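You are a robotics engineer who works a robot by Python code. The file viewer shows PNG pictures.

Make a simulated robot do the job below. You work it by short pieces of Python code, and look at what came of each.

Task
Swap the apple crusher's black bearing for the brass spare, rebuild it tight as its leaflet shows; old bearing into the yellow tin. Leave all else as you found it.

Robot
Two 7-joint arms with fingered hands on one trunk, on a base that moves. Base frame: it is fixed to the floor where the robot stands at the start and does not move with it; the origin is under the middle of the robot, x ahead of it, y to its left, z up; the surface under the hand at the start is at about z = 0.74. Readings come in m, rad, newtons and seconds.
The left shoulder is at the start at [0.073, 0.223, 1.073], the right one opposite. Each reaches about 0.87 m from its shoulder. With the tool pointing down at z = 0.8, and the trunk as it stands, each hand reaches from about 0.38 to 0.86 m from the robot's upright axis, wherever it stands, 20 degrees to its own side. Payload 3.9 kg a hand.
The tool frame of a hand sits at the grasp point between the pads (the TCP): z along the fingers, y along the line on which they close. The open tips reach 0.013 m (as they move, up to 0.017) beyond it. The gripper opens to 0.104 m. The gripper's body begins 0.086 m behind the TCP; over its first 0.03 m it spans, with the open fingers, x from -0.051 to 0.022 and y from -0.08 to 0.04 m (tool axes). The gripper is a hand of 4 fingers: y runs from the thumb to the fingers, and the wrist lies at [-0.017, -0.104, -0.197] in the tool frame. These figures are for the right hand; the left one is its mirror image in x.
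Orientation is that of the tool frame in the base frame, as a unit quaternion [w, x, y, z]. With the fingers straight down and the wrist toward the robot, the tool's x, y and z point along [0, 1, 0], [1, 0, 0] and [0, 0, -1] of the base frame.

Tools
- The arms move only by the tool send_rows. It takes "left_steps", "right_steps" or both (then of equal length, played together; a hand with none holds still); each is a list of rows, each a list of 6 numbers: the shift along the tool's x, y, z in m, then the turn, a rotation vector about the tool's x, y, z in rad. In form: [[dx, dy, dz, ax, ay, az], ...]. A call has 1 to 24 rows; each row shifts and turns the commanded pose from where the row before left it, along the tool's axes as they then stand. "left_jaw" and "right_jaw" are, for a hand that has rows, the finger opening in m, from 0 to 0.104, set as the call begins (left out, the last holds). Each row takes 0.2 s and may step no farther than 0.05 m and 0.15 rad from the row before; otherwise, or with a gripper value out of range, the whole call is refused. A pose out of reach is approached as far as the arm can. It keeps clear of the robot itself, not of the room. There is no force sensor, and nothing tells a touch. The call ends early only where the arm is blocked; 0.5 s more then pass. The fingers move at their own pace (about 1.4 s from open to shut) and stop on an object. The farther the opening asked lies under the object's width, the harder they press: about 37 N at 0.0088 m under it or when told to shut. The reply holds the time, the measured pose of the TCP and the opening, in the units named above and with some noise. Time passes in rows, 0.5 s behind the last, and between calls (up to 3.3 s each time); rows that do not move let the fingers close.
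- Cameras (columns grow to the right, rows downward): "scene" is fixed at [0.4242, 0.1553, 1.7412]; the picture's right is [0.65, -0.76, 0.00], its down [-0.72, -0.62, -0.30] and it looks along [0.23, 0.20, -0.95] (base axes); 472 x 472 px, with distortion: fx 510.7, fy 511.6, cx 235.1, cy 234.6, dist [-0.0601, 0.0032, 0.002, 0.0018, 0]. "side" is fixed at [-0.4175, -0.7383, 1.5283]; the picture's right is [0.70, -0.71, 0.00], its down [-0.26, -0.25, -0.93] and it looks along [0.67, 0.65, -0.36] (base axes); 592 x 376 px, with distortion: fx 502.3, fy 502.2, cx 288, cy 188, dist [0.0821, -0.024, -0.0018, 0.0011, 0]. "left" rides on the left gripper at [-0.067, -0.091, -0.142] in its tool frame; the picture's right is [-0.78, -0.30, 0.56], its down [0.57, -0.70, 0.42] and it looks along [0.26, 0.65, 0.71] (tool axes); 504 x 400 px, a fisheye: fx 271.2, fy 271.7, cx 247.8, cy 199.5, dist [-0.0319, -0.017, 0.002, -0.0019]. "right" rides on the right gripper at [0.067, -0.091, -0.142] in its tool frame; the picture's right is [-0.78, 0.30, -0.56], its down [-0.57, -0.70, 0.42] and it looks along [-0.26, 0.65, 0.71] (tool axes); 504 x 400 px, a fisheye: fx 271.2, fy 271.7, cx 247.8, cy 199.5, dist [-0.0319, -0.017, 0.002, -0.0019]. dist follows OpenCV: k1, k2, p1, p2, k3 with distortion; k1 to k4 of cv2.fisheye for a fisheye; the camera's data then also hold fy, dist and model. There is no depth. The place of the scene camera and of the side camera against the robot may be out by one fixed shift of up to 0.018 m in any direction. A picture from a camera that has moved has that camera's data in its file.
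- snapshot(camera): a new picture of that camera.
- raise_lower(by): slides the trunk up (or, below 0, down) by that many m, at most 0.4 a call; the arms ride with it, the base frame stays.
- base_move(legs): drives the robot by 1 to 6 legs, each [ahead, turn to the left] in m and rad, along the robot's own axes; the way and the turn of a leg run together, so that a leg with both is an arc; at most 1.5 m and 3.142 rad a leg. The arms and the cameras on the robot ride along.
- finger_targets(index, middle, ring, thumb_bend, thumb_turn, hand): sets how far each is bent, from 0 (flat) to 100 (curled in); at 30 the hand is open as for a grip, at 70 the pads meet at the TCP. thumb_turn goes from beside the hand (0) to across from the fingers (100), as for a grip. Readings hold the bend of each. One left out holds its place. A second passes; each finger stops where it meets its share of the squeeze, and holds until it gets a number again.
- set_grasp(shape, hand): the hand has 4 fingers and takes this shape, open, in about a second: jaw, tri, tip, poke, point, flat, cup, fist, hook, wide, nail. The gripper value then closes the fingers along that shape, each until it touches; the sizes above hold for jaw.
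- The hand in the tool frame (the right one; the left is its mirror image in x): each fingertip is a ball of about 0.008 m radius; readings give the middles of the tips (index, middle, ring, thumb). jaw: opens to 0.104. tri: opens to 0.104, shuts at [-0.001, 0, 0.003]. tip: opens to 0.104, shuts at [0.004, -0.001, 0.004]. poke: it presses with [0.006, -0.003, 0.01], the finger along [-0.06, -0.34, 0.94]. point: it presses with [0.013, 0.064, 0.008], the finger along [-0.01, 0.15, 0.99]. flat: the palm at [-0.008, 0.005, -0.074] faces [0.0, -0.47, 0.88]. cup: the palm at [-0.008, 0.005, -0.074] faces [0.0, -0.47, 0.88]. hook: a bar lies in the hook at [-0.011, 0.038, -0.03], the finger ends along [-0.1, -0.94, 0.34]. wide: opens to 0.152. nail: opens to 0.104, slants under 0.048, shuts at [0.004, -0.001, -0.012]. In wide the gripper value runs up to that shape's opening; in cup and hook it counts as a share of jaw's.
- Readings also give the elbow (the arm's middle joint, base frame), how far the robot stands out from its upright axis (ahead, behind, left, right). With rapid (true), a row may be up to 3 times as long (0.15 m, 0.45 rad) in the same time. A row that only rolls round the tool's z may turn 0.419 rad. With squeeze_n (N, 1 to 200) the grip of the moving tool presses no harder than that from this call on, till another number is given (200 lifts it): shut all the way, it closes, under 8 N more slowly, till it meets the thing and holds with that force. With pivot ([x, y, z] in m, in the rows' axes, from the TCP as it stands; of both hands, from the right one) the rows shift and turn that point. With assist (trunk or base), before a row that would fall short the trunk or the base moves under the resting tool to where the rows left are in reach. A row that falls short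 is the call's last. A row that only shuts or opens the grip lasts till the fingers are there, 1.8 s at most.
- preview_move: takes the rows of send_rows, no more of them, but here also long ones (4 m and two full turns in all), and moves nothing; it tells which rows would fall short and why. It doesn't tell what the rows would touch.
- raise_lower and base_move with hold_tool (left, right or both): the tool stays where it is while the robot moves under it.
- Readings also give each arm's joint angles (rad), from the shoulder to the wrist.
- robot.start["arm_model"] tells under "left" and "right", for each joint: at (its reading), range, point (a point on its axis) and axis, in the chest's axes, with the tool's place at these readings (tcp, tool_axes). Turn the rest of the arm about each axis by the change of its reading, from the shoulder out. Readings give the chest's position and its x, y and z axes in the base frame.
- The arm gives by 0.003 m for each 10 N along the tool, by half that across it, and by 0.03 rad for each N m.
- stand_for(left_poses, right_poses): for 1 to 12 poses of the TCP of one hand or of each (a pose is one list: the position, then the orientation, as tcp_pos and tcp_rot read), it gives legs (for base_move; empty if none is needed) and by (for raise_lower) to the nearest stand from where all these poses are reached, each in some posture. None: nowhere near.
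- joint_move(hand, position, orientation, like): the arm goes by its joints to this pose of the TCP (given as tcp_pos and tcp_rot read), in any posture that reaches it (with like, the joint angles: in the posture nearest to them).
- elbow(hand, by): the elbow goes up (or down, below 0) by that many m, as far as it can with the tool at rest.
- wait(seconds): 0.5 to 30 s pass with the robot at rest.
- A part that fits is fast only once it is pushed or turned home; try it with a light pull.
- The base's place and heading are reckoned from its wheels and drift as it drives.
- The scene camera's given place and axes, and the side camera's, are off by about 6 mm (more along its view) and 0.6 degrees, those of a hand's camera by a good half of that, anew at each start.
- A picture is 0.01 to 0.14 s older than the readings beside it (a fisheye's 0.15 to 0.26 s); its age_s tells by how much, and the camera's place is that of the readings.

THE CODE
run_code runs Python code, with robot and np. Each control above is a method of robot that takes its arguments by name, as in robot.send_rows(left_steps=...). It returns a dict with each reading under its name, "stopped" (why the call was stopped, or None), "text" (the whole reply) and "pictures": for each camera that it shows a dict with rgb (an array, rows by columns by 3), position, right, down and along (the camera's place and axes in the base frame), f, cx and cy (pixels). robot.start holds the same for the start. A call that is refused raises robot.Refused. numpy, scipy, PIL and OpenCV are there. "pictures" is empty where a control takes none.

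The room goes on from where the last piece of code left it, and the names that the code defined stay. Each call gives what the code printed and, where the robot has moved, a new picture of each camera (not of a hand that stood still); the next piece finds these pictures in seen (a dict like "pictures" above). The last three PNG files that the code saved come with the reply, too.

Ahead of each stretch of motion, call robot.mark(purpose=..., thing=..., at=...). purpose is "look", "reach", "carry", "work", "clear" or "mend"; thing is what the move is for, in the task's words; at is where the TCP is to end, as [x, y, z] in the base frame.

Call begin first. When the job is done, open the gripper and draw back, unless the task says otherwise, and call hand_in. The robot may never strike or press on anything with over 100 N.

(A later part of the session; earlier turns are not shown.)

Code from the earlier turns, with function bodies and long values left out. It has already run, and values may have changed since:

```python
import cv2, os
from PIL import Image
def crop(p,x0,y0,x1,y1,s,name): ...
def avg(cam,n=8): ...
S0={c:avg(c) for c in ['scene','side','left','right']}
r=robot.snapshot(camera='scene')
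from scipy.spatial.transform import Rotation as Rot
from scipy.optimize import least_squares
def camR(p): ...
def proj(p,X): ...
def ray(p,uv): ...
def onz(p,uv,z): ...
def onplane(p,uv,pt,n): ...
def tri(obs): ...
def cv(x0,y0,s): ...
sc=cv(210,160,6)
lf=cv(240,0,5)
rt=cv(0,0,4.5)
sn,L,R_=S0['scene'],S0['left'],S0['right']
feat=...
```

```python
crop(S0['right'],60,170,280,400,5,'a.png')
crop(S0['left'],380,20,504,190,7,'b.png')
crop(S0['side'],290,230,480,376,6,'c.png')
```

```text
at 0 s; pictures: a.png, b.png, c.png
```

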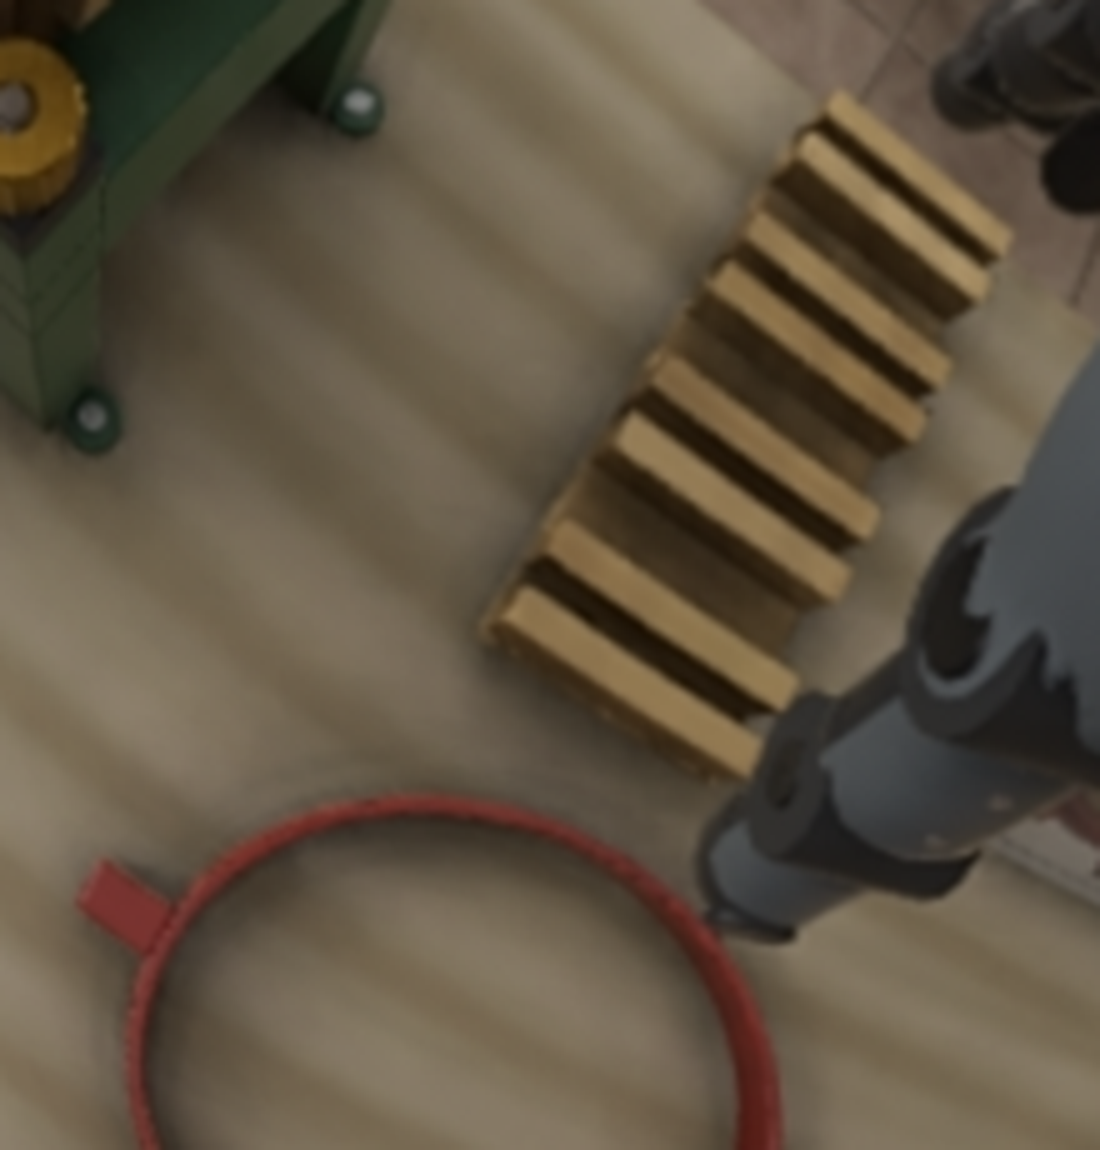

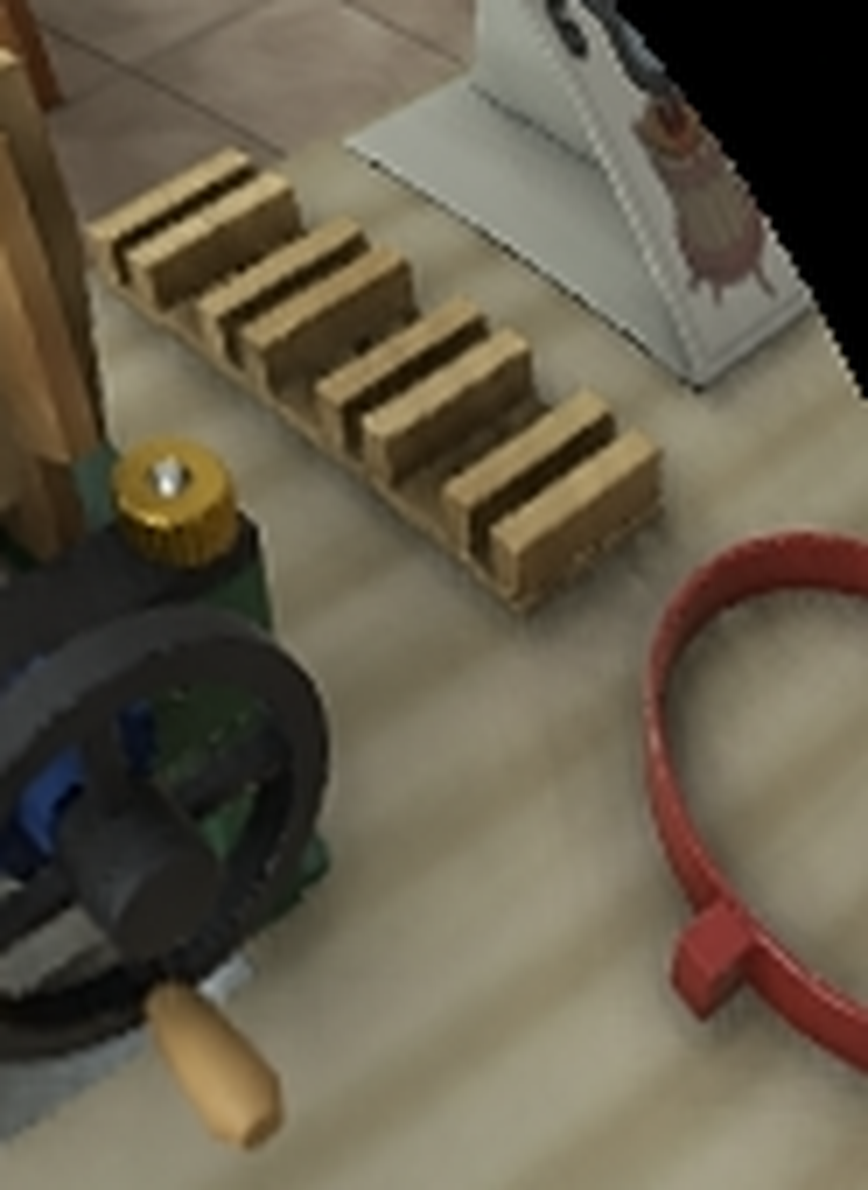

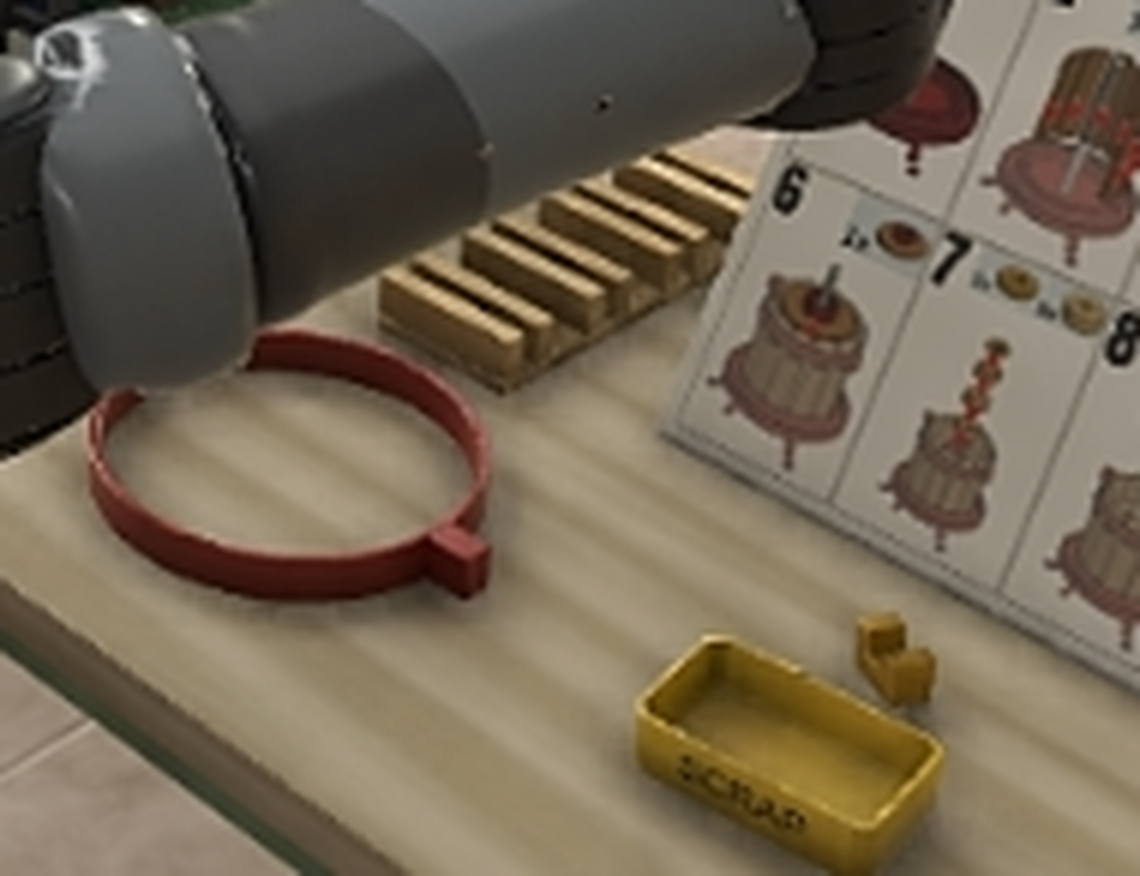

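```python
for k in S0: S0[k]['cam']=k
SD=S0['side']
CORR={k:np.zeros(6) for k in ['scene','side','left','right']}
def fix(p,c=None):
    c=CORR[p['cam']] if c is None else c
    R0=camR(p); q={k:v for k,v in p.items()}
    q['position']=np.array(p['position'])+R0.T@c[:3]
    R1=Rot.from_rotvec(c[3:]).as_matrix()@R0
    q['right'],q['down'],q['along']=R1; return q
OBS={}
def add(name,p,uv,w=1.0): OBS.setdefault(name,[]).append((p,np.array(uv,float),w))
for k,o in feat.items():
    if k in('frontboard_L_front',): o=o[:2]
    if k=='handle_tip': continue
    for p,uv in o: add(k,p,uv)
r2=cv(60,170,5); l2=cv(380,20,7); d2=cv(290,230,6); s2=cv(280,260,5); s3=cv(0,80,5); l3=cv(140,240,5); s4=cv(100,0,5); l4=cv(140,50,6); d1=cv(200,110,3.5)
add('rack_nearL',R_,r2(498,620)); add('rack_nearL',L,l2(512,557)); add('rack_nearL',sn,s2(441,517)); add('rack_nearL',SD,d2(380,276))
add('rack_farL',R_,r2(841,90)); add('rack_farL',L,l2(87,232)); add('rack_farL',sn,s2(799,121))
add('rack_farR',R_,r2(1014,236)); add('rack_farR',L,l2(234,146)); add('rack_farR',sn,s2(955,262))
add('rack_r7_R',R_,r2(976,306)); add('rack_r7_R',L,l2(292,188)); add('rack_r7_R',sn,s2(903,325))
add('rack_nearR',L,l2(661,448)); add('rack_nearR',SD,d2(507,350))
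add('hoop_tab1',R_,r2(77,901)); add('hoop_tab1',L,l2(708,987)); add('hoop_tab1',sn,s2(93,671))
add('hoop_tab2',R_,r2(104,858)); add('hoop_tab2',L,l2(676,944)); add('hoop_tab2',sn,s2(124,643))
add('table_corner',sn,s3(19,512)); add('table_corner',L,l3(187,744))
add('cradle_nearR',sn,s3(442,657)); add('cradle_nearR',L,l3(446,480))
add('leaf_BR',sn,s4(712,1120)); add('leaf_BR',L,l4(997,832))
add('leaf_TR',sn,s4(1036,572)); add('leaf_TR',L,l4(428,77)); add('leaf_TR',SD,d1(394,161))
add('press_BL',L,l2(700,390)); add('press_BL',SD,d2(662,433))
add('studFR',SD,d1(403,395),0.7)
PRI={'scene':(0.012,0.0105),'side':(0.012,0.0105),'left':(0.003,0.005),'right':(0.003,0.005)}
CONS=[]  # functions pts->residuals
def BA(verbose=True):
    names=[k for k in OBS if len(OBS[k])>1]
    cams=list(CORR)
    X0=[tri([(fix(p),uv) for p,uv,w in OBS[k]])[0] for k in names]
    def f(x):
        C={c:x[6*i:6*i+6] for i,c in enumerate(cams)}
        pts={k:x[24+3*i:27+3*i] for i,k in enumerate(names)}
        res=[];cache={}
        for k in names:
            for p,uv,w in OBS[k]:
                if id(p) not in cache: cache[id(p)]=fix(p,C[p['cam']])
                res.append((proj(cache[id(p)],pts[k])[0]-uv)*w/0.5)
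        for c in cams: res.append(C[c][:3]/PRI[c][0]); res.append(C[c][3:]/PRI[c][1])
        for g in CONS: res.append(np.atleast_1d(g(pts)))
        return np.concatenate(res)
    s=least_squares(f,np.concatenate([CORR[c] for c in cams]+X0),loss='soft_l1',f_scale=2,x_scale=0.01)
    for i,c in enumerate(cams): CORR[c]=s.x[6*i:6*i+6].copy()
    pts={k:s.x[24+3*i:27+3*i] for i,k in enumerate(names)}
    if verbose:
        for c in cams: print(c,CORR[c])
        for k in names: print(k,pts[k],[ (p['cam'][:2],*(proj(fix(p),pts[k])[0]-uv).round(1).tolist()) for p,uv,w in OBS[k]])
    return pts
CONS.append(lambda P:[(P['table_corner'][2]-P['cradle_nearR'][2])/0.002,(P['table_corner'][2]-P['press_BL'][2])/0.003,(P['studFL'][2]-P['studFR'][2])/0.001,(P['rack_nearL'][2]-P['rack_farL'][2])/0.001,(P['footFL'][2]-P['footFR'][2])/0.001,(P['footBR'][2]-P['footFR'][2])/0.001,(P['backboard_L_front'][2]-P['frontboard_R_front'][2])/0.002])
PT=BA()
```

```text
scene [-0.0042  0.0118 -0.0057  0.0085  0.0048 -0.0016]
side [ 0.0008 -0.0022  0.0036  0.0021 -0.0012  0.0009]
left [-0.0017 -0.0006  0.      0.0007 -0.0038 -0.0001]
right [-0.0002  0.0013  0.0009 -0.0045 -0.0002 -0.0001]
studFL [0.6069 0.3072 0.8985] [('sc', -0.2, -0.1), ('le', 0.1, -0.1)]
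studFR [0.5936 0.1382 0.8986] [('sc', 0.2, 0.1), ('le', -0.2, 0.0), ('ri', -0.0, 0.1), ('si', -0.2, 0.1)]
footFR [0.5898 0.1162 0.7591] [('sc', 0.2, 0.1), ('ri', -0.1, -0.1)]
footBR [0.7144 0.1064 0.7589] [('sc', 0.1, 0.2), ('ri', -0.1, -0.2)]
footFL [0.6037 0.3274 0.7593] [('sc', 0.2, -0.2), ('le', 0.1, 0.2)]
frontboard_R_front [0.6122 0.1312 0.9926] [('sc', -0.3, -0.0), ('le', -0.0, -0.2), ('ri', 0.1, 0.0)]
frontboard_R_back [0.6202 0.1301 0.9932] [('sc', -0.3, 0.3), ('le', -0.2, 0.1), ('ri', 0.1, -0.0)]
frontboard_L_front [0.6269 0.3106 0.9916] [('sc', 0.1, 0.2), ('le', -0.2, 0.1)]
backboard_R_back [0.6993 0.1239 0.9921] [('sc', 0.0, 0.1), ('le', -0.0, 0.1), ('ri', 0.0, -0.1)]
backboard_L_front [0.7049 0.3042 0.9939] [('sc', 0.2, 0.1), ('le', -0.1, 0.2)]
endR_front_outer [0.5937 0.1547 0.9921] [('sc', 0.4, -0.6), ('le', 0.1, -0.2), ('ri', -0.2, 0.1)]
rack_nearL [ 0.6034 -0.0005  0.7747] [('ri', 0.5, -0.3), ('le', 0.6, -0.1), ('sc', -0.6, -0.2), ('si', -0.2, 0.2)]
rack_farL [ 0.8149 -0.019   0.7748] [('ri', -0.1, 0.4), ('le', 0.0, -0.2), ('sc', 0.0, -0.4)]
rack_farR [ 0.8063 -0.0961  0.7779] [('ri', -0.1, -0.1), ('le', -0.2, 0.0), ('sc', 0.1, 0.3)]
rack_r7_R [ 0.7754 -0.0943  0.7734] [('ri', 0.2, -0.0), ('le', 0.1, 0.2), ('sc', -0.1, -0.1)]
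rack_nearR [ 0.5968 -0.0796  0.775 ] [('le', 0.1, 0.5), ('si', 0.4, -0.5)]
hoop_tab1 [0.4787 0.0606 0.7634] [('ri', -0.2, -0.0), ('le', -0.1, 0.1), ('sc', 0.4, 0.2)]
hoop_tab2 [0.4933 0.0589 0.7638] [('ri', 0.0, 0.0), ('le', -0.2, -0.1), ('sc', -0.1, 0.2)]
table_corner [0.4053 0.8041 0.7501] [('sc', 0.1, 0.3), ('le', -0.4, -0.1)]
cradle_nearR [0.4788 0.6175 0.751 ] [('sc', -0.2, -0.4), ('le', 0.5, 0.0)]
leaf_BR [0.6651 0.3554 0.7507] [('sc', -0.0, -0.0), ('le', 0.0, -0.0)]
leaf_TR [0.8111 0.3439 1.0078] [('sc', -0.2, -0.1), ('le', 0.1, -0.1), ('si', 0.1, 0.1)]
press_BL [ 0.6196 -0.1465  0.75  ] [('le', -0.0, -0.2), ('si', -0.1, 0.2)]
at 0 s; pictures: none, as the robot has not moved
```

```python
yaw=np.radians(-4.5)
U=np.array([np.cos(yaw),np.sin(yaw),0]);V=np.array([-np.sin(yaw),np.cos(yaw),0]);Z=np.array([0,0,1.])
TZ=0.750
def rect(p,o,ex,ey,w,h,res,name=None):
    xs,ys=np.meshgrid(np.arange(int(w/res))*res,np.arange(int(h/res))*res)
    X=np.array(o)+xs.reshape(-1,1)*ex+ys.reshape(-1,1)*ey
    uv=proj(fix(p),X).astype(np.float32)
    im=cv2.remap(p['rgb'],uv[:,0].reshape(xs.shape),uv[:,1].reshape(xs.shape),cv2.INTER_LANCZOS4)
    if name: Image.fromarray(im).save(name)
    return im
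up=PT['leaf_TR']-PT['leaf_BR']; H=np.linalg.norm(up); up/=H
n=np.cross(up,V)
BL=onplane(fix(sn),s4(58,500),PT['leaf_BR'],n); print(BL,H)
ex=(PT['leaf_BR']-BL); W=np.linalg.norm(ex); ex/=W; print(W,ex)
im=rect(sn,BL+up*H,ex,-up,W,H,0.00028)
im=cv2.addWeighted(im,1.8,cv2.GaussianBlur(im,(0,0),5),-0.8,0); Image.fromarray(im).save('a.png')
im=rect(sn,[0.95,0.85,TZ],np.array([0,-1.,0]),np.array([-1.,0,0]),1.1,0.7,0.0008)
for y in np.arange(-0.2,0.85,0.1):
    c=int((0.85-y)/0.0008); cv2.line(im,(c,0),(c,im.shape[0]),(0,0,255),1); cv2.putText(im,'%.1f'%y,(c+2,15),0,0.5,(255,255,255),1)
for x in np.arange(0.3,0.95,0.1):
    c=int((0.95-x)/0.0008); cv2.line(im,(0,c),(im.shape[1],c),(0,0,255),1); cv2.putText(im,'%.1f'%x,(2,c-2),0,0.5,(255,255,255),1)
Image.fromarray(im).save('b.png')
im=rect(SD,[0.85,0.2,TZ],np.array([0,-1.,0]),np.array([-1.,0,0]),0.8,0.6,0.0008)
for y in np.arange(-0.6,0.2,0.1):
    c=int((0.2-y)/0.0008); cv2.line(im,(c,0),(c,im.shape[0]),(0,0,255),1); cv2.putText(im,'%.1f'%y,(c+2,15),0,0.5,(255,255,255),1)
for x in np.arange(0.3,0.85,0.1):
    c=int((0.85-x)/0.0008); cv2.line(im,(0,c),(im.shape[1],c),(0,0,255),1); cv2.putText(im,'%.1f'%x,(2,c-2),0,0.5,(255,255,255),1)
Image.fromarray(im).save('c.png')
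```

```text
[0.6975 0.767  0.7506] 0.29584982071548493
0.41287603461790945 [-0.0783 -0.9969  0.0002]
at 0 s; pictures: a.png, b.png, c.png
```

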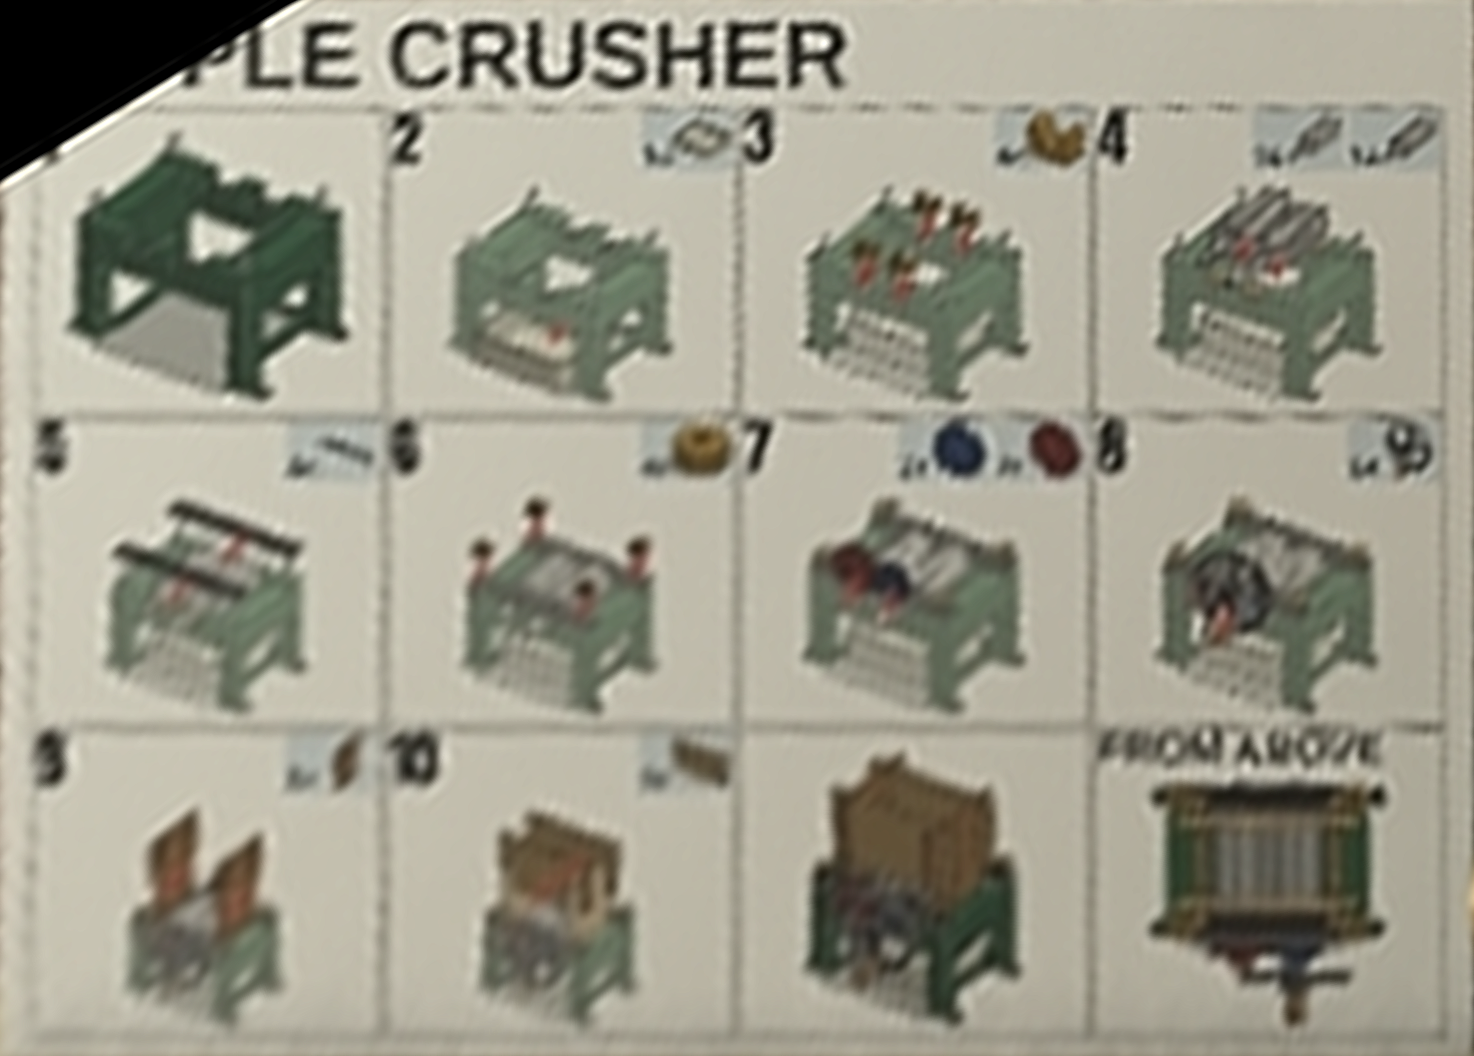

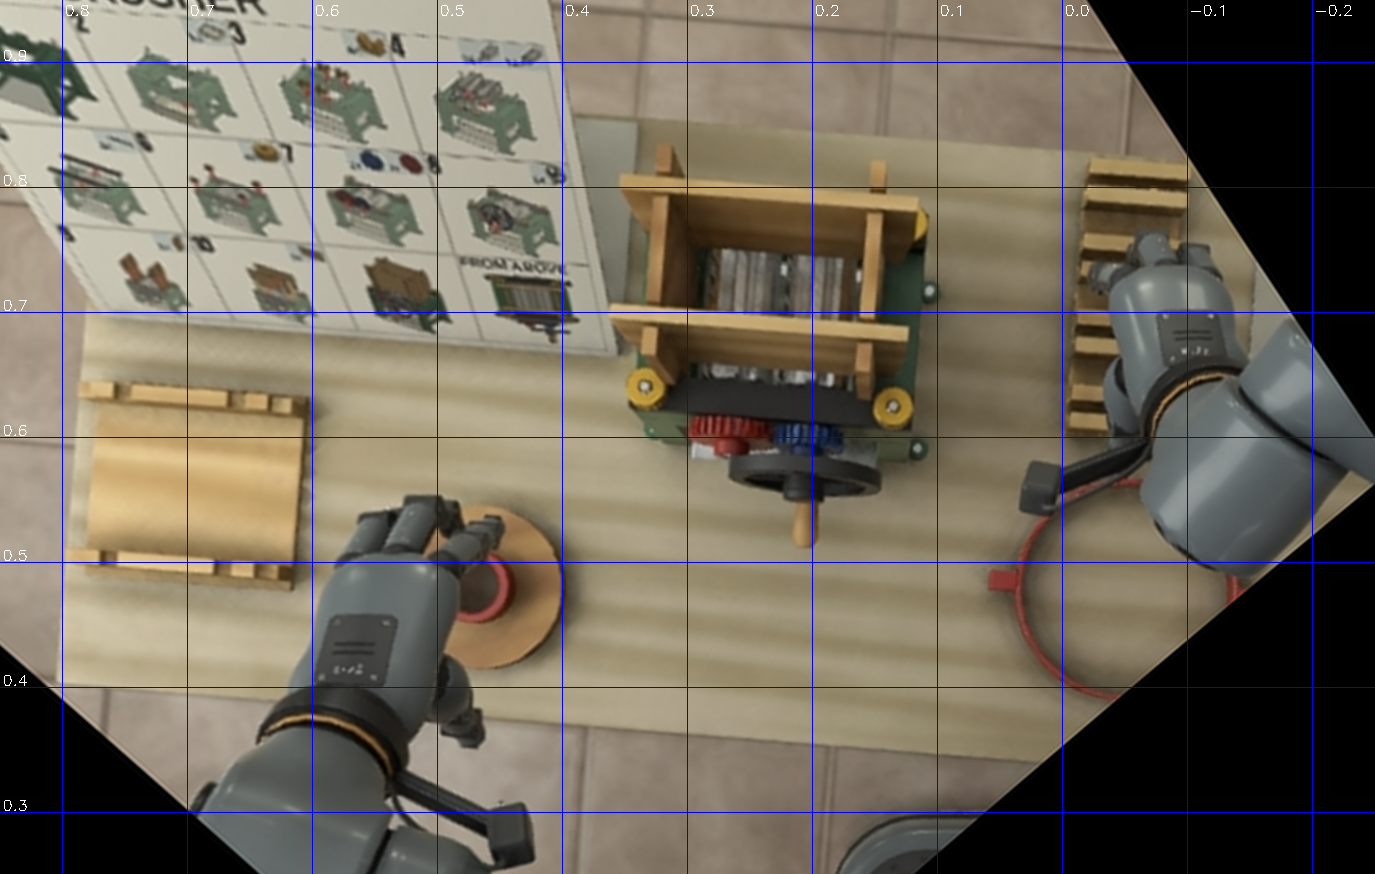

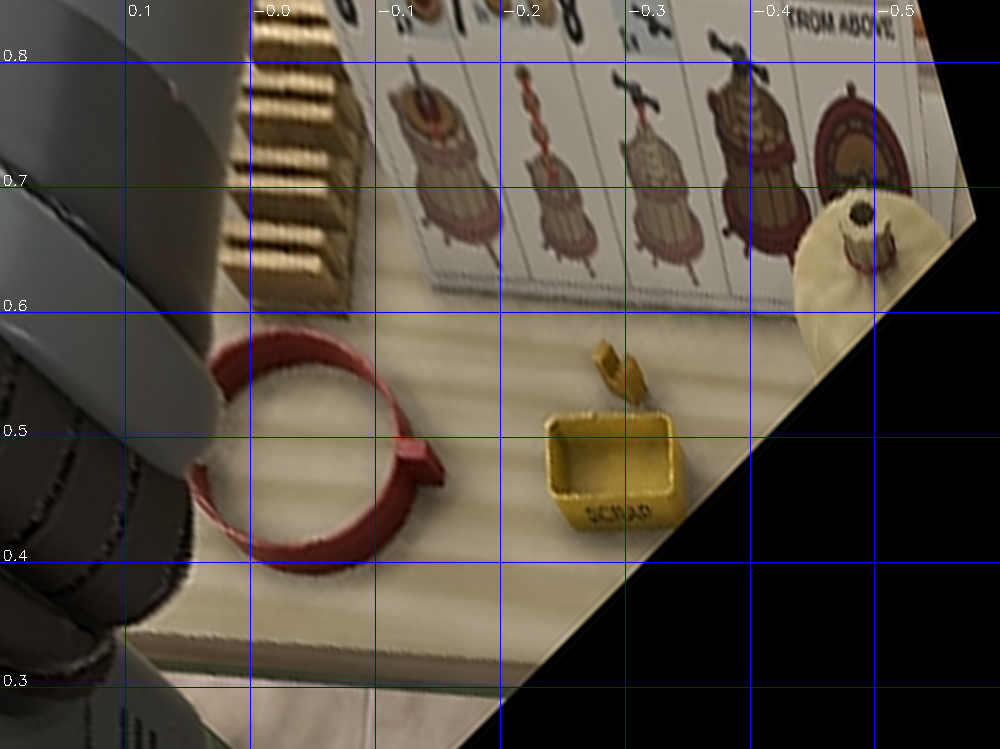

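```python
import time
sBR=onz(fix(R_),rt(669,522),0.8986); print('studBR',sBR, np.linalg.norm(sBR-PT['studFR']))
C0=(PT['studFL']+sBR)/2; C0[2]=0; print(C0)
def toC(X): X=np.array(X)-C0; return np.stack([X@U,X@V,X@Z],-1)
def W_(u,v=None,z=None):
    if v is None: a=np.array(u,float); return C0+a[...,0,None]*U+a[...,1,None]*V+a[...,2,None]*Z
    return C0+u*U+v*V+z*Z
for k in PT: print(k,toC(PT[k]))
def grid(im,o_u,o_v,res,step=0.02,lab=True):
    h,w=im.shape[:2]; im=im.copy(); ov=im.copy()
    for v in np.arange(np.ceil((o_v-w*res)/step)*step,o_v,step):
        c=int(round((o_v-v)/res)); cv2.line(ov,(c,0),(c,h),(0,255,255),1); cv2.putText(im,'%d'%round(v*1000),(c+2,12),0,0.4,(255,255,255),1); cv2.putText(ov,'%d'%round(v*1000),(c+2,12),0,0.4,(255,255,255),1)
    for u in np.arange(np.ceil((o_u-h*res)/step)*step,o_u,step):
        c=int(round((o_u-u)/res)); cv2.line(ov,(0,c),(w,c),(0,255,255),1); cv2.putText(im,'%d'%round(u*1000),(2,c-2),0,0.4,(255,255,255),1); cv2.putText(ov,'%d'%round(u*1000),(2,c-2),0,0.4,(255,255,255),1)
    return cv2.addWeighted(im,0.65,ov,0.35,0)
def top(p,z,u0,u1,v0,v1,res=0.00025,name=None,step=0.02):
    im=rect(p,W_(u1,v1,z),-V,-U,v1-v0,u1-u0,res); im=grid(im,u1,v1,res,step)
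    if name: Image.fromarray(im).save(name)
    return im
def front(p,u,v0,v1,z0,z1,res=0.00025,name=None,step=0.02):
    im=rect(p,W_(u,v1,z1),-V,-Z,v1-v0,z1-z0,res); im=grid(im,z1,v1,res,step)
    if name: Image.fromarray(im).save(name)
    return im
def sidev(p,v,u0,u1,z0,z1,res=0.00025,name=None,step=0.02):
    # u decreasing to the right
    im=rect(p,W_(u1,v,z1),-U,-Z,u1-u0,z1-z0,res); im=grid(im,z1,u1,res,step)
    if name: Image.fromarray(im).save(name)
    return im
top(sn,0.992,-0.12,0.1,-0.13,0.13,name='a.png')
sidev(R_,-0.067,-0.13,0.1,0.80,1.01,name='b.png')
front(L,-0.044,-0.12,0.12,0.80,1.01,name='c.png')
```

```text
studBR [0.7198 0.1279 0.8986] 0.12667563502713597
[0.6634 0.2175 0.    ]
studFL [-0.0633  0.085   0.8985]
studFR [-0.0634 -0.0846  0.8986]
footFR [-0.0654 -0.1068  0.7591]
footBR [ 0.0596 -0.1067  0.7589]
footFL [-0.0681  0.1048  0.7593]
frontboard_R_front [-0.0443 -0.0901  0.9926]
frontboard_R_back [-0.0362 -0.0905  0.9932]
frontboard_L_front [-0.0436  0.0899  0.9916]
backboard_R_back [ 0.0431 -0.0906  0.9921]
backboard_L_front [0.0346 0.0897 0.9939]
endR_front_outer [-0.0645 -0.0681  0.9921]
rack_nearL [-0.0427 -0.2221  0.7747]
rack_farL [ 0.1696 -0.2239  0.7748]
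rack_farR [ 0.1671 -0.3015  0.7779]
rack_r7_R [ 0.1361 -0.3021  0.7734]
rack_nearR [-0.0431 -0.3014  0.775 ]
hoop_tab1 [-0.1718 -0.1709  0.7634]
hoop_tab2 [-0.1571 -0.1715  0.7638]
table_corner [-0.3033  0.5645  0.7501]
cradle_nearR [-0.2154  0.3842  0.751 ]
leaf_BR [-0.0091  0.1375  0.7507]
leaf_TR [0.1373 0.1376 1.0078]
press_BL [-0.015  -0.3664  0.75  ]
at 0 s; pictures: a.png, b.png, c.png
```

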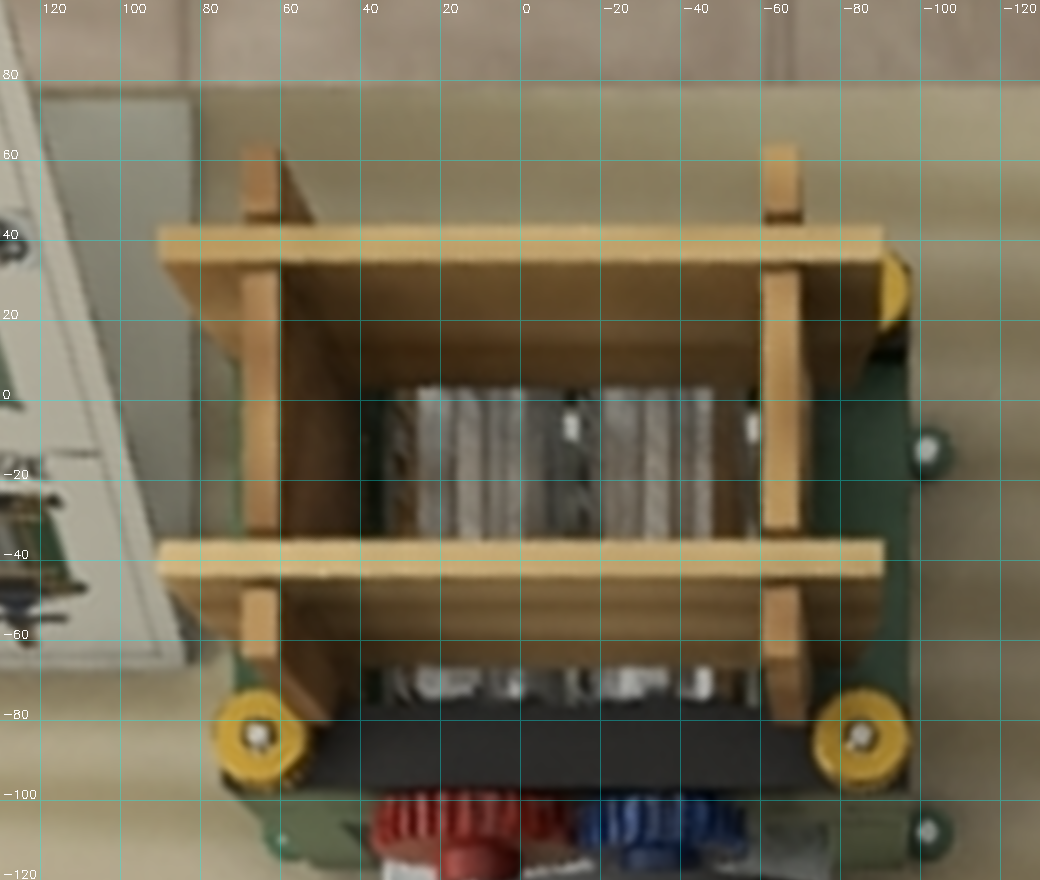

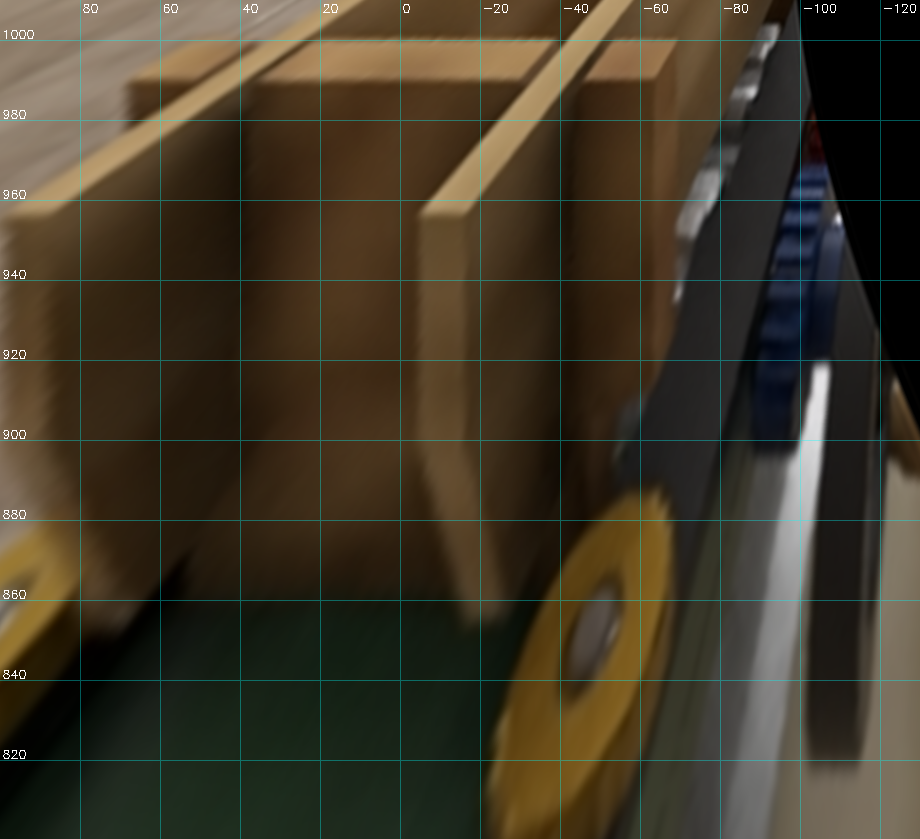

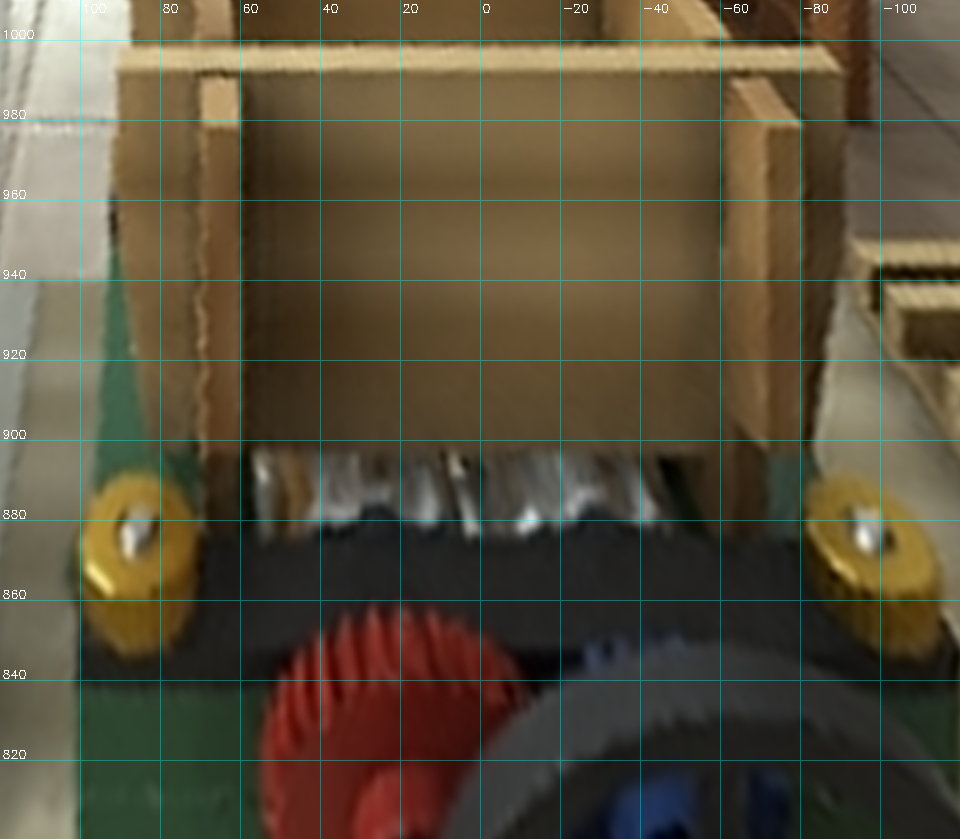

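```python
AM=robot.start['arm_model']
def fk(side,q,full=False):
    m=AM[side]; R=np.eye(3); t=np.zeros(3); axs=[];pts=[]
    for i in range(7):
        a=np.array(m['axis'][i]); a=a/np.linalg.norm(a); p=np.array(m['point'][i])
        axs.append(R@a); pts.append(R@p+t)
        Ri=Rot.from_rotvec(a*(q[i]-m['at'][i])).as_matrix()
        t=R@(p-Ri@p)+t; R=R@Ri
    Rt=np.array(m['tool_axes']).T
    P=R@np.array(m['tcp'])+t; Rr=R@Rt
    return (P,Rr,np.array(axs),np.array(pts)) if full else (P,Rr)
def ik(side,P,R,q0,it=60,ns=0.0):
    rg=np.array(AM[side]['range']); q=np.array(q0,float); lo=rg[:,0]+0.03; hi=rg[:,1]-0.03
    for k in range(it):
        p,r,ax,pt=fk(side,q,True)
        e=np.r_[P-p,0.3*Rot.from_matrix(R@r.T).as_rotvec()]
        if np.linalg.norm(e)<2e-4 and (ns==0 or k>10): break
        J=np.r_[np.cross(ax,p-pt).T,0.3*ax.T]
        w=np.ones(7)
        for rep in range(3):
            Jw=J*w; Jp=Jw.T@np.linalg.inv(Jw@Jw.T+1e-4*np.eye(6)); dq=w*(Jp@e)
            if ns and k<it-10:
                mid=rg.mean(1); hw=(rg[:,1]-rg[:,0])/2; g=-((q-mid)/hw)**5
                dq+=w*((np.eye(7)-Jp@Jw)@g)*ns
            bad=((q+dq<lo)&(dq<0)&(q<=lo+1e-6))|((q+dq>hi)&(dq>0)&(q>=hi-1e-6))
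            if not bad.any(): break
            w[bad]=0
        s=np.abs(dq).max(); dq=dq*min(1,0.3/max(s,1e-9)); q=np.clip(q+dq,lo,hi)
    return q,np.linalg.norm(e)
def Rz(a): return Rot.from_rotvec([0,0,a]).as_matrix()
RD=np.array([[0,1,0],[1,0,0],[0,0,-1.]]).T
def Rdown(deg,tilt=0,side=0):
    # fingers down, tool y along crusher U turned by deg (ccw from above); tilt about tool x, side about tool y
    return Rz(yaw+np.radians(deg))@RD@Rot.from_rotvec([np.radians(tilt),0,0]).as_matrix()@Rot.from_rotvec([0,np.radians(side),0]).as_matrix()
def tochest(P,R,base):
    x,y,h,cz=base; Rb=Rz(h); return Rb.T@(np.array(P)-[x,y,cz]),Rb.T@R
def rollrange(side,P,base,start=0):
    q=np.array(AM[side]['at']); out=[]
    p,r=tochest(P,Rdown(start),base); q0,e=ik(side,p,r,q,200,0.3)
    if e>1e-3: return None
    for sg in(-1,1):
        q=q0.copy(); a=start
        while abs(a-start)<400:
            p,r=tochest(P,Rdown(a+sg*10),base); q1,e=ik(side,p,r,q,40,0.3)
            if e>1e-3 or np.abs(q1-q).max()>0.8: break
            q=q1;a+=sg*10
        out.append(a)
    return out
nuts={'FL':(-0.0633,0.085),'FR':(-0.0633,-0.085),'BL':(0.0633,0.085),'BR':(0.0633,-0.085)}
for base in [(0,0,0,1.073),(0,0,0,1.3),(0.1,0.02,0.25,1.073),(0.1,0.02,0.25,1.3)]:
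    print(base)
    for s in('left','right'):
        print('  ',s,{k:rollrange(s,W_(u,v,0.887),base,0 if s=='left' else 30) for k,(u,v) in nuts.items()})
```

```text
(0, 0, 0, 1.073)
   left {'FL': [-180, 160], 'FR': [-210, 140], 'BL': [-60, 100], 'BR': [-80, 90]}
   right {'FL': [30, 40], 'FR': [-60, 50], 'BL': None, 'BR': [-10, 30]}
(0, 0, 0, 1.3)
   left {'FL': [-100, 140], 'FR': [-140, 140], 'BL': [-30, 70], 'BR': [-60, 70]}
   right {'FL': None, 'FR': [-30, 50], 'BL': None, 'BR': None}
(0.1, 0.02, 0.25, 1.073)
   left {'FL': [-200, 150], 'FR': [-230, 140], 'BL': [-90, 120], 'BR': [-100, 110]}
   right {'FL': [-50, 70], 'FR': [-290, 70], 'BL': [-20, 50], 'BR': [-100, 50]}
(0.1, 0.02, 0.25, 1.3)
   left {'FL': [-200, 180], 'FR': [-220, 100], 'BL': [-60, 100], 'BR': [-80, 80]}
   right {'FL': [-20, 70], 'FR': [-280, 150], 'BL': [10, 40], 'BR': [-70, 50]}
at 0 s; pictures: none, as the robot has not moved
```

```python
crop(SD,130,260,400,376,5,'a.png')
crop(L,400,240,504,400,6,'b.png')
crop(sn,60,400,300,472,5,'c.png')
print(onz(fix(SD),[250,342],0), onz(fix(SD),[256,340],0))
for z in (0.2,0.3,0.4): print(z,onz(fix(sn),[[190,444],[225,462],[150,463],[187,470]],z))
print(tri([(fix(sn),[186,472]),(fix(L),[483,333])]))
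rng=np.random.default_rng(0)
def allik(side,P,R,base,n=30):
    rg=np.array(AM[side]['range']); p,r=tochest(P,R,base); out=[]
    for i in range(n):
        q,e=ik(side,p,r,rng.uniform(rg[:,0],rg[:,1]),80,0.3)
        if e<1e-3 and not any(np.abs(q-o).max()<0.5 for o in out): out.append(q)
    return out
base=(0.128,0.019,0.3,1.1)
for nm,P_,a in [('frontboard',W_(-0.039,0,0.975),0),('backboard up',W_(0.039,0,1.085),0),('endL',W_(0,0.065,0.975),90),('endR',W_(0,-0.065,0.975),90),('rack far',W_(0.15,-0.26,0.835),0),('spare',[0.535,-0.3,0.765],0)]:
    print(nm)
    for q in allik('right',P_,Rdown(a),base,14): print('   ',q.round(2),'elbow',fk('right',q,True)[3][3].round(2))
```

```text
[0.8458 0.7394 0.    ] [0.8749 0.7299 0.    ]
0.2 [[0.2107 0.1571 0.2   ]
 [0.2395 0.0509 0.2   ]
 [0.099  0.2087 0.2   ]
 [0.1539 0.1177 0.2   ]]
0.3 [[0.2237 0.1567 0.3   ]
 [0.2506 0.0573 0.3   ]
 [0.1192 0.2049 0.3   ]
 [0.1706 0.1198 0.3   ]]
0.4 [[0.2368 0.1562 0.4   ]
 [0.2618 0.0637 0.4   ]
 [0.1395 0.2011 0.4   ]
 [0.1873 0.1219 0.4   ]]
(array([0.158 , 0.1188, 0.2759]), array([-1.0246,  0.7334, -1.0835, -1.6397]))
frontboard
    [ 1.85  0.66 -1.45  1.6  -1.85  1.57 -1.44] elbow [ 0.36 -0.26  0.13]
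    [ 1.72  0.67 -1.42  1.97  1.18 -1.68  2.01] elbow [ 0.37 -0.28  0.09]
backboard up
    [ 2.23  0.72 -1.79  1.68  1.62 -1.36  1.73] elbow [ 0.31 -0.25  0.22]
    [ 1.93  0.69 -1.35  1.29 -1.8   1.61 -1.8 ] elbow [ 0.35 -0.26  0.15]
endL
    [ 1.11  0.24 -0.36  1.2  -2.13  1.52  2.68] elbow [ 0.36 -0.22 -0.1 ]
    [ 1.08  0.23 -0.53  1.55  1.01 -1.55 -0.11] elbow [ 0.35 -0.22 -0.11]
    [ 1.42  0.64 -1.06  1.6   1.52 -1.1   0.03] elbow [ 0.37 -0.3   0.01]
    [ 2.46  0.27 -2.5   1.28 -2.64 -0.67 -1.04] elbow [ 0.28 -0.12  0.23]
endR
    [ 1.83  1.16 -1.62  1.98  2.   -0.73 -0.13] elbow [ 0.29 -0.39  0.13]
    [ 1.2   0.98 -0.92  1.59 -1.41  1.16  2.74] elbow [ 0.32 -0.4  -0.01]
    [ 2.05  1.09 -2.11  1.7  -0.53  0.63  2.33] elbow [ 0.29 -0.37  0.17]
    [ 0.87  0.63 -0.46  1.95  1.26 -1.56 -0.07] elbow [ 0.32 -0.34 -0.12]
rack far
    [ 0.44 -0.07  0.08  1.77 -0.33 -1.57  0.33] elbow [ 0.22 -0.19 -0.25]
    [ 1.69  1.28 -1.91  1.68 -1.98  0.88 -1.77] elbow [ 0.28 -0.43  0.1 ]
    [ 1.49  1.34 -1.83  2.    0.81 -1.    1.71] elbow [ 0.26 -0.45  0.07]
spare
    [ 1.07  2.36 -1.85  2.44 -2.62  0.46 -1.69] elbow [-0.01 -0.46  0.13]
    [-1.09  0.88  0.64  2.32 -2.29  0.83 -2.67] elbow [-0.14 -0.42 -0.06]
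at 0 s; pictures: a.png, b.png, c.png
```

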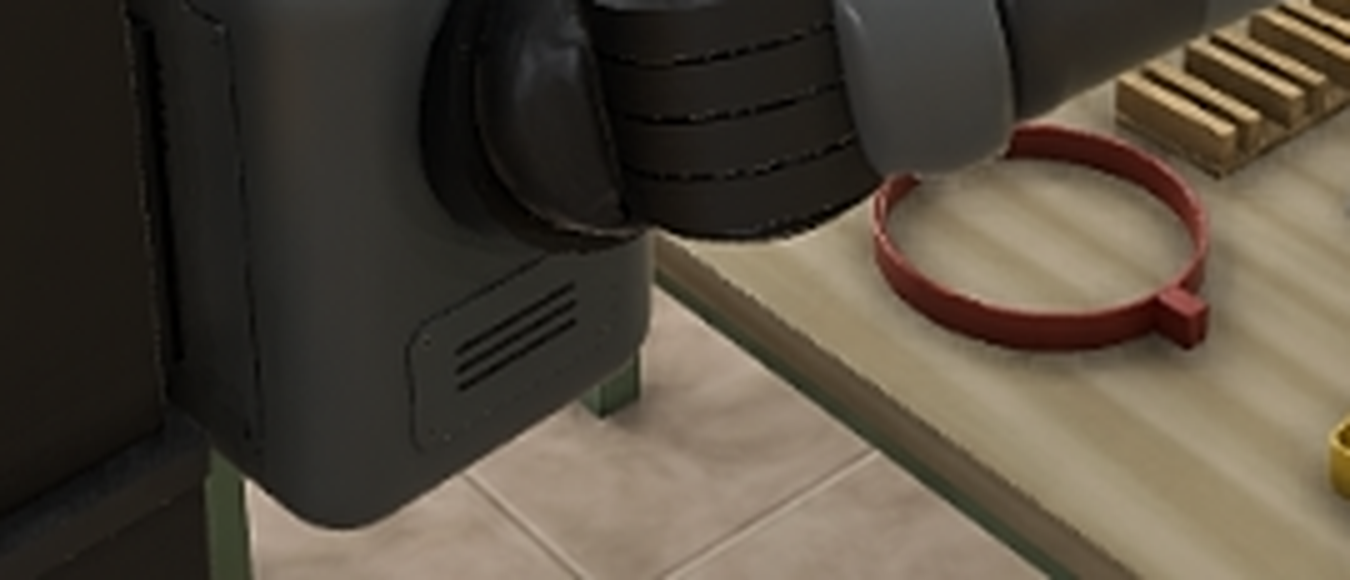

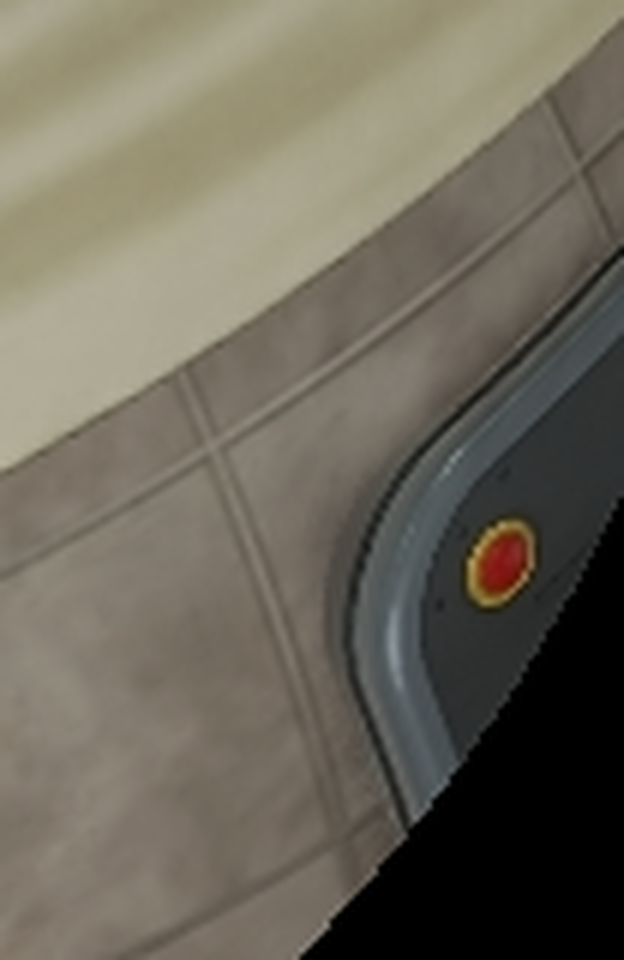

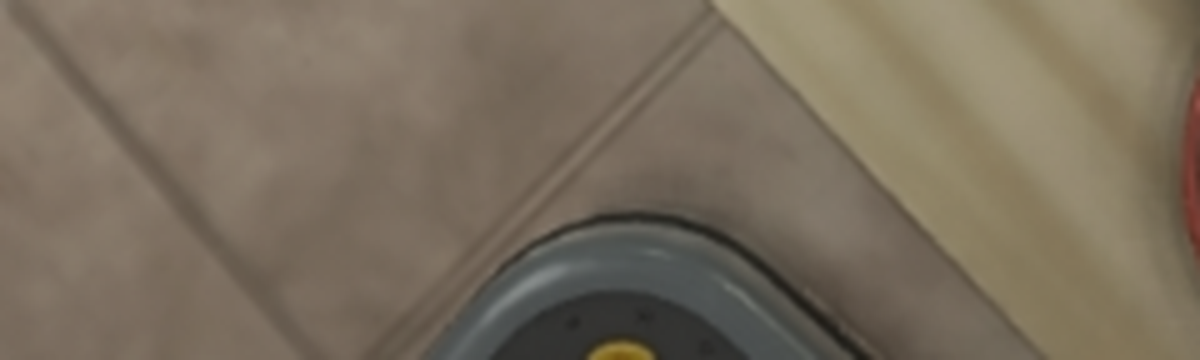

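```python
def margin(side,q):
    rg=np.array(AM[side]['range']); return np.minimum(q-rg[:,0],rg[:,1]-q).min()
qR=np.array([1.2,0.7,-0.9,1.9,1.18,-1.6,1.4])
tests=[('frontb',W_(-0.039,0,0.975),0),('backb up',W_(0.039,0,1.09),0),('endL up',W_(0,0.065,1.04),90),('endR',W_(0,-0.065,0.975),90),('rack far',W_(0.15,-0.26,0.835),0),('rack near',W_(-0.03,-0.26,0.85),0),('bearBL',W_(0.063,0.028,0.86),0),('spare',[0.535,-0.3,0.765],0),('tin',[0.46,-0.29,0.8],0)]
for base in [(0.128,0.019,0.3,1.12),(0.13,0.08,0.1,1.12),(0.15,0.05,0.15,1.12),(0.14,0.12,0.0,1.12),(0.15,0.05,0.15,1.2)]:
    print(base)
    print('  L',{k:rollrange('left',W_(u,v,0.887),base,0) for k,(u,v) in nuts.items()})
    o=[]
    for nm,P_,a in tests:
        p,r=tochest(P_,Rdown(a),base); q,e=ik('right',p,r,qR,100,0.3); o.append('%s %.0f %.2f el%.1f'%(nm,e*1000,margin('right',q),q[3]))
    print('  R',o)
```

```text
(0.128, 0.019, 0.3, 1.12)
  L {'FL': [-210, 150], 'FR': [-230, 130], 'BL': [-100, 130], 'BR': [-110, 120]}
  R ['frontb 0 0.33 el2.0', 'backb up 0 0.35 el1.7', 'endL up 0 0.75 el1.6', 'endR 0 0.53 el2.0', 'rack far 0 0.56 el2.0', 'rack near 0 0.03 el2.5', 'bearBL 0 0.48 el1.5', 'spare 6 0.03 el2.5', 'tin 77 0.03 el2.5']
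(0.13, 0.08, 0.1, 1.12)
  L {'FL': [-230, 140], 'FR': [-250, 120], 'BL': [-150, 150], 'BR': [-150, 130]}
  R ['frontb 0 0.37 el2.0', 'backb up 0 0.40 el1.7', 'endL up 0 0.74 el1.5', 'endR 0 0.61 el1.9', 'rack far 0 0.69 el1.8', 'rack near 0 0.05 el2.5', 'bearBL 0 0.54 el1.5', 'spare 0 0.16 el2.4', 'tin 33 0.03 el2.5']
(0.15, 0.05, 0.15, 1.12)
  L {'FL': [-230, 140], 'FR': [-250, 120], 'BL': [-190, 150], 'BR': [-170, 140]}
  R ['frontb 0 0.35 el2.0', 'backb up 0 0.37 el1.7', 'endL up 0 0.75 el1.6', 'endR 0 0.53 el2.0', 'rack far 0 0.58 el1.9', 'rack near 0 0.03 el2.5', 'bearBL 0 0.50 el1.5', 'spare 0 0.04 el2.5', 'tin 64 0.03 el2.5']
(0.14, 0.12, 0.0, 1.12)
  L {'FL': [-240, 120], 'FR': [-260, 40], 'BL': [-210, 140], 'BR': [-180, 130]}
  R ['frontb 0 0.39 el2.1', 'backb up 0 0.42 el1.7', 'endL up 0 0.73 el1.6', 'endR 0 0.61 el1.9', 'rack far 0 0.72 el1.8', 'rack near 0 0.05 el2.5', 'bearBL 0 0.56 el1.6', 'spare 0 0.36 el2.2', 'tin 7 0.03 el2.5']
(0.15, 0.05, 0.15, 1.2)
  L {'FL': [-230, 100], 'FR': [-250, 70], 'BL': [-150, 150], 'BR': [-150, 140]}
  R ['frontb 0 0.34 el2.0', 'backb up 0 0.40 el1.8', 'endL up 0 0.87 el1.6', 'endR 0 0.54 el2.0', 'rack far 0 0.72 el1.8', 'rack near 0 0.14 el2.4', 'bearBL 0 0.58 el1.4', 'spare 0 0.25 el2.3', 'tin 0 0.03 el2.5']
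at 0 s; pictures: none, as the robot has not moved
```

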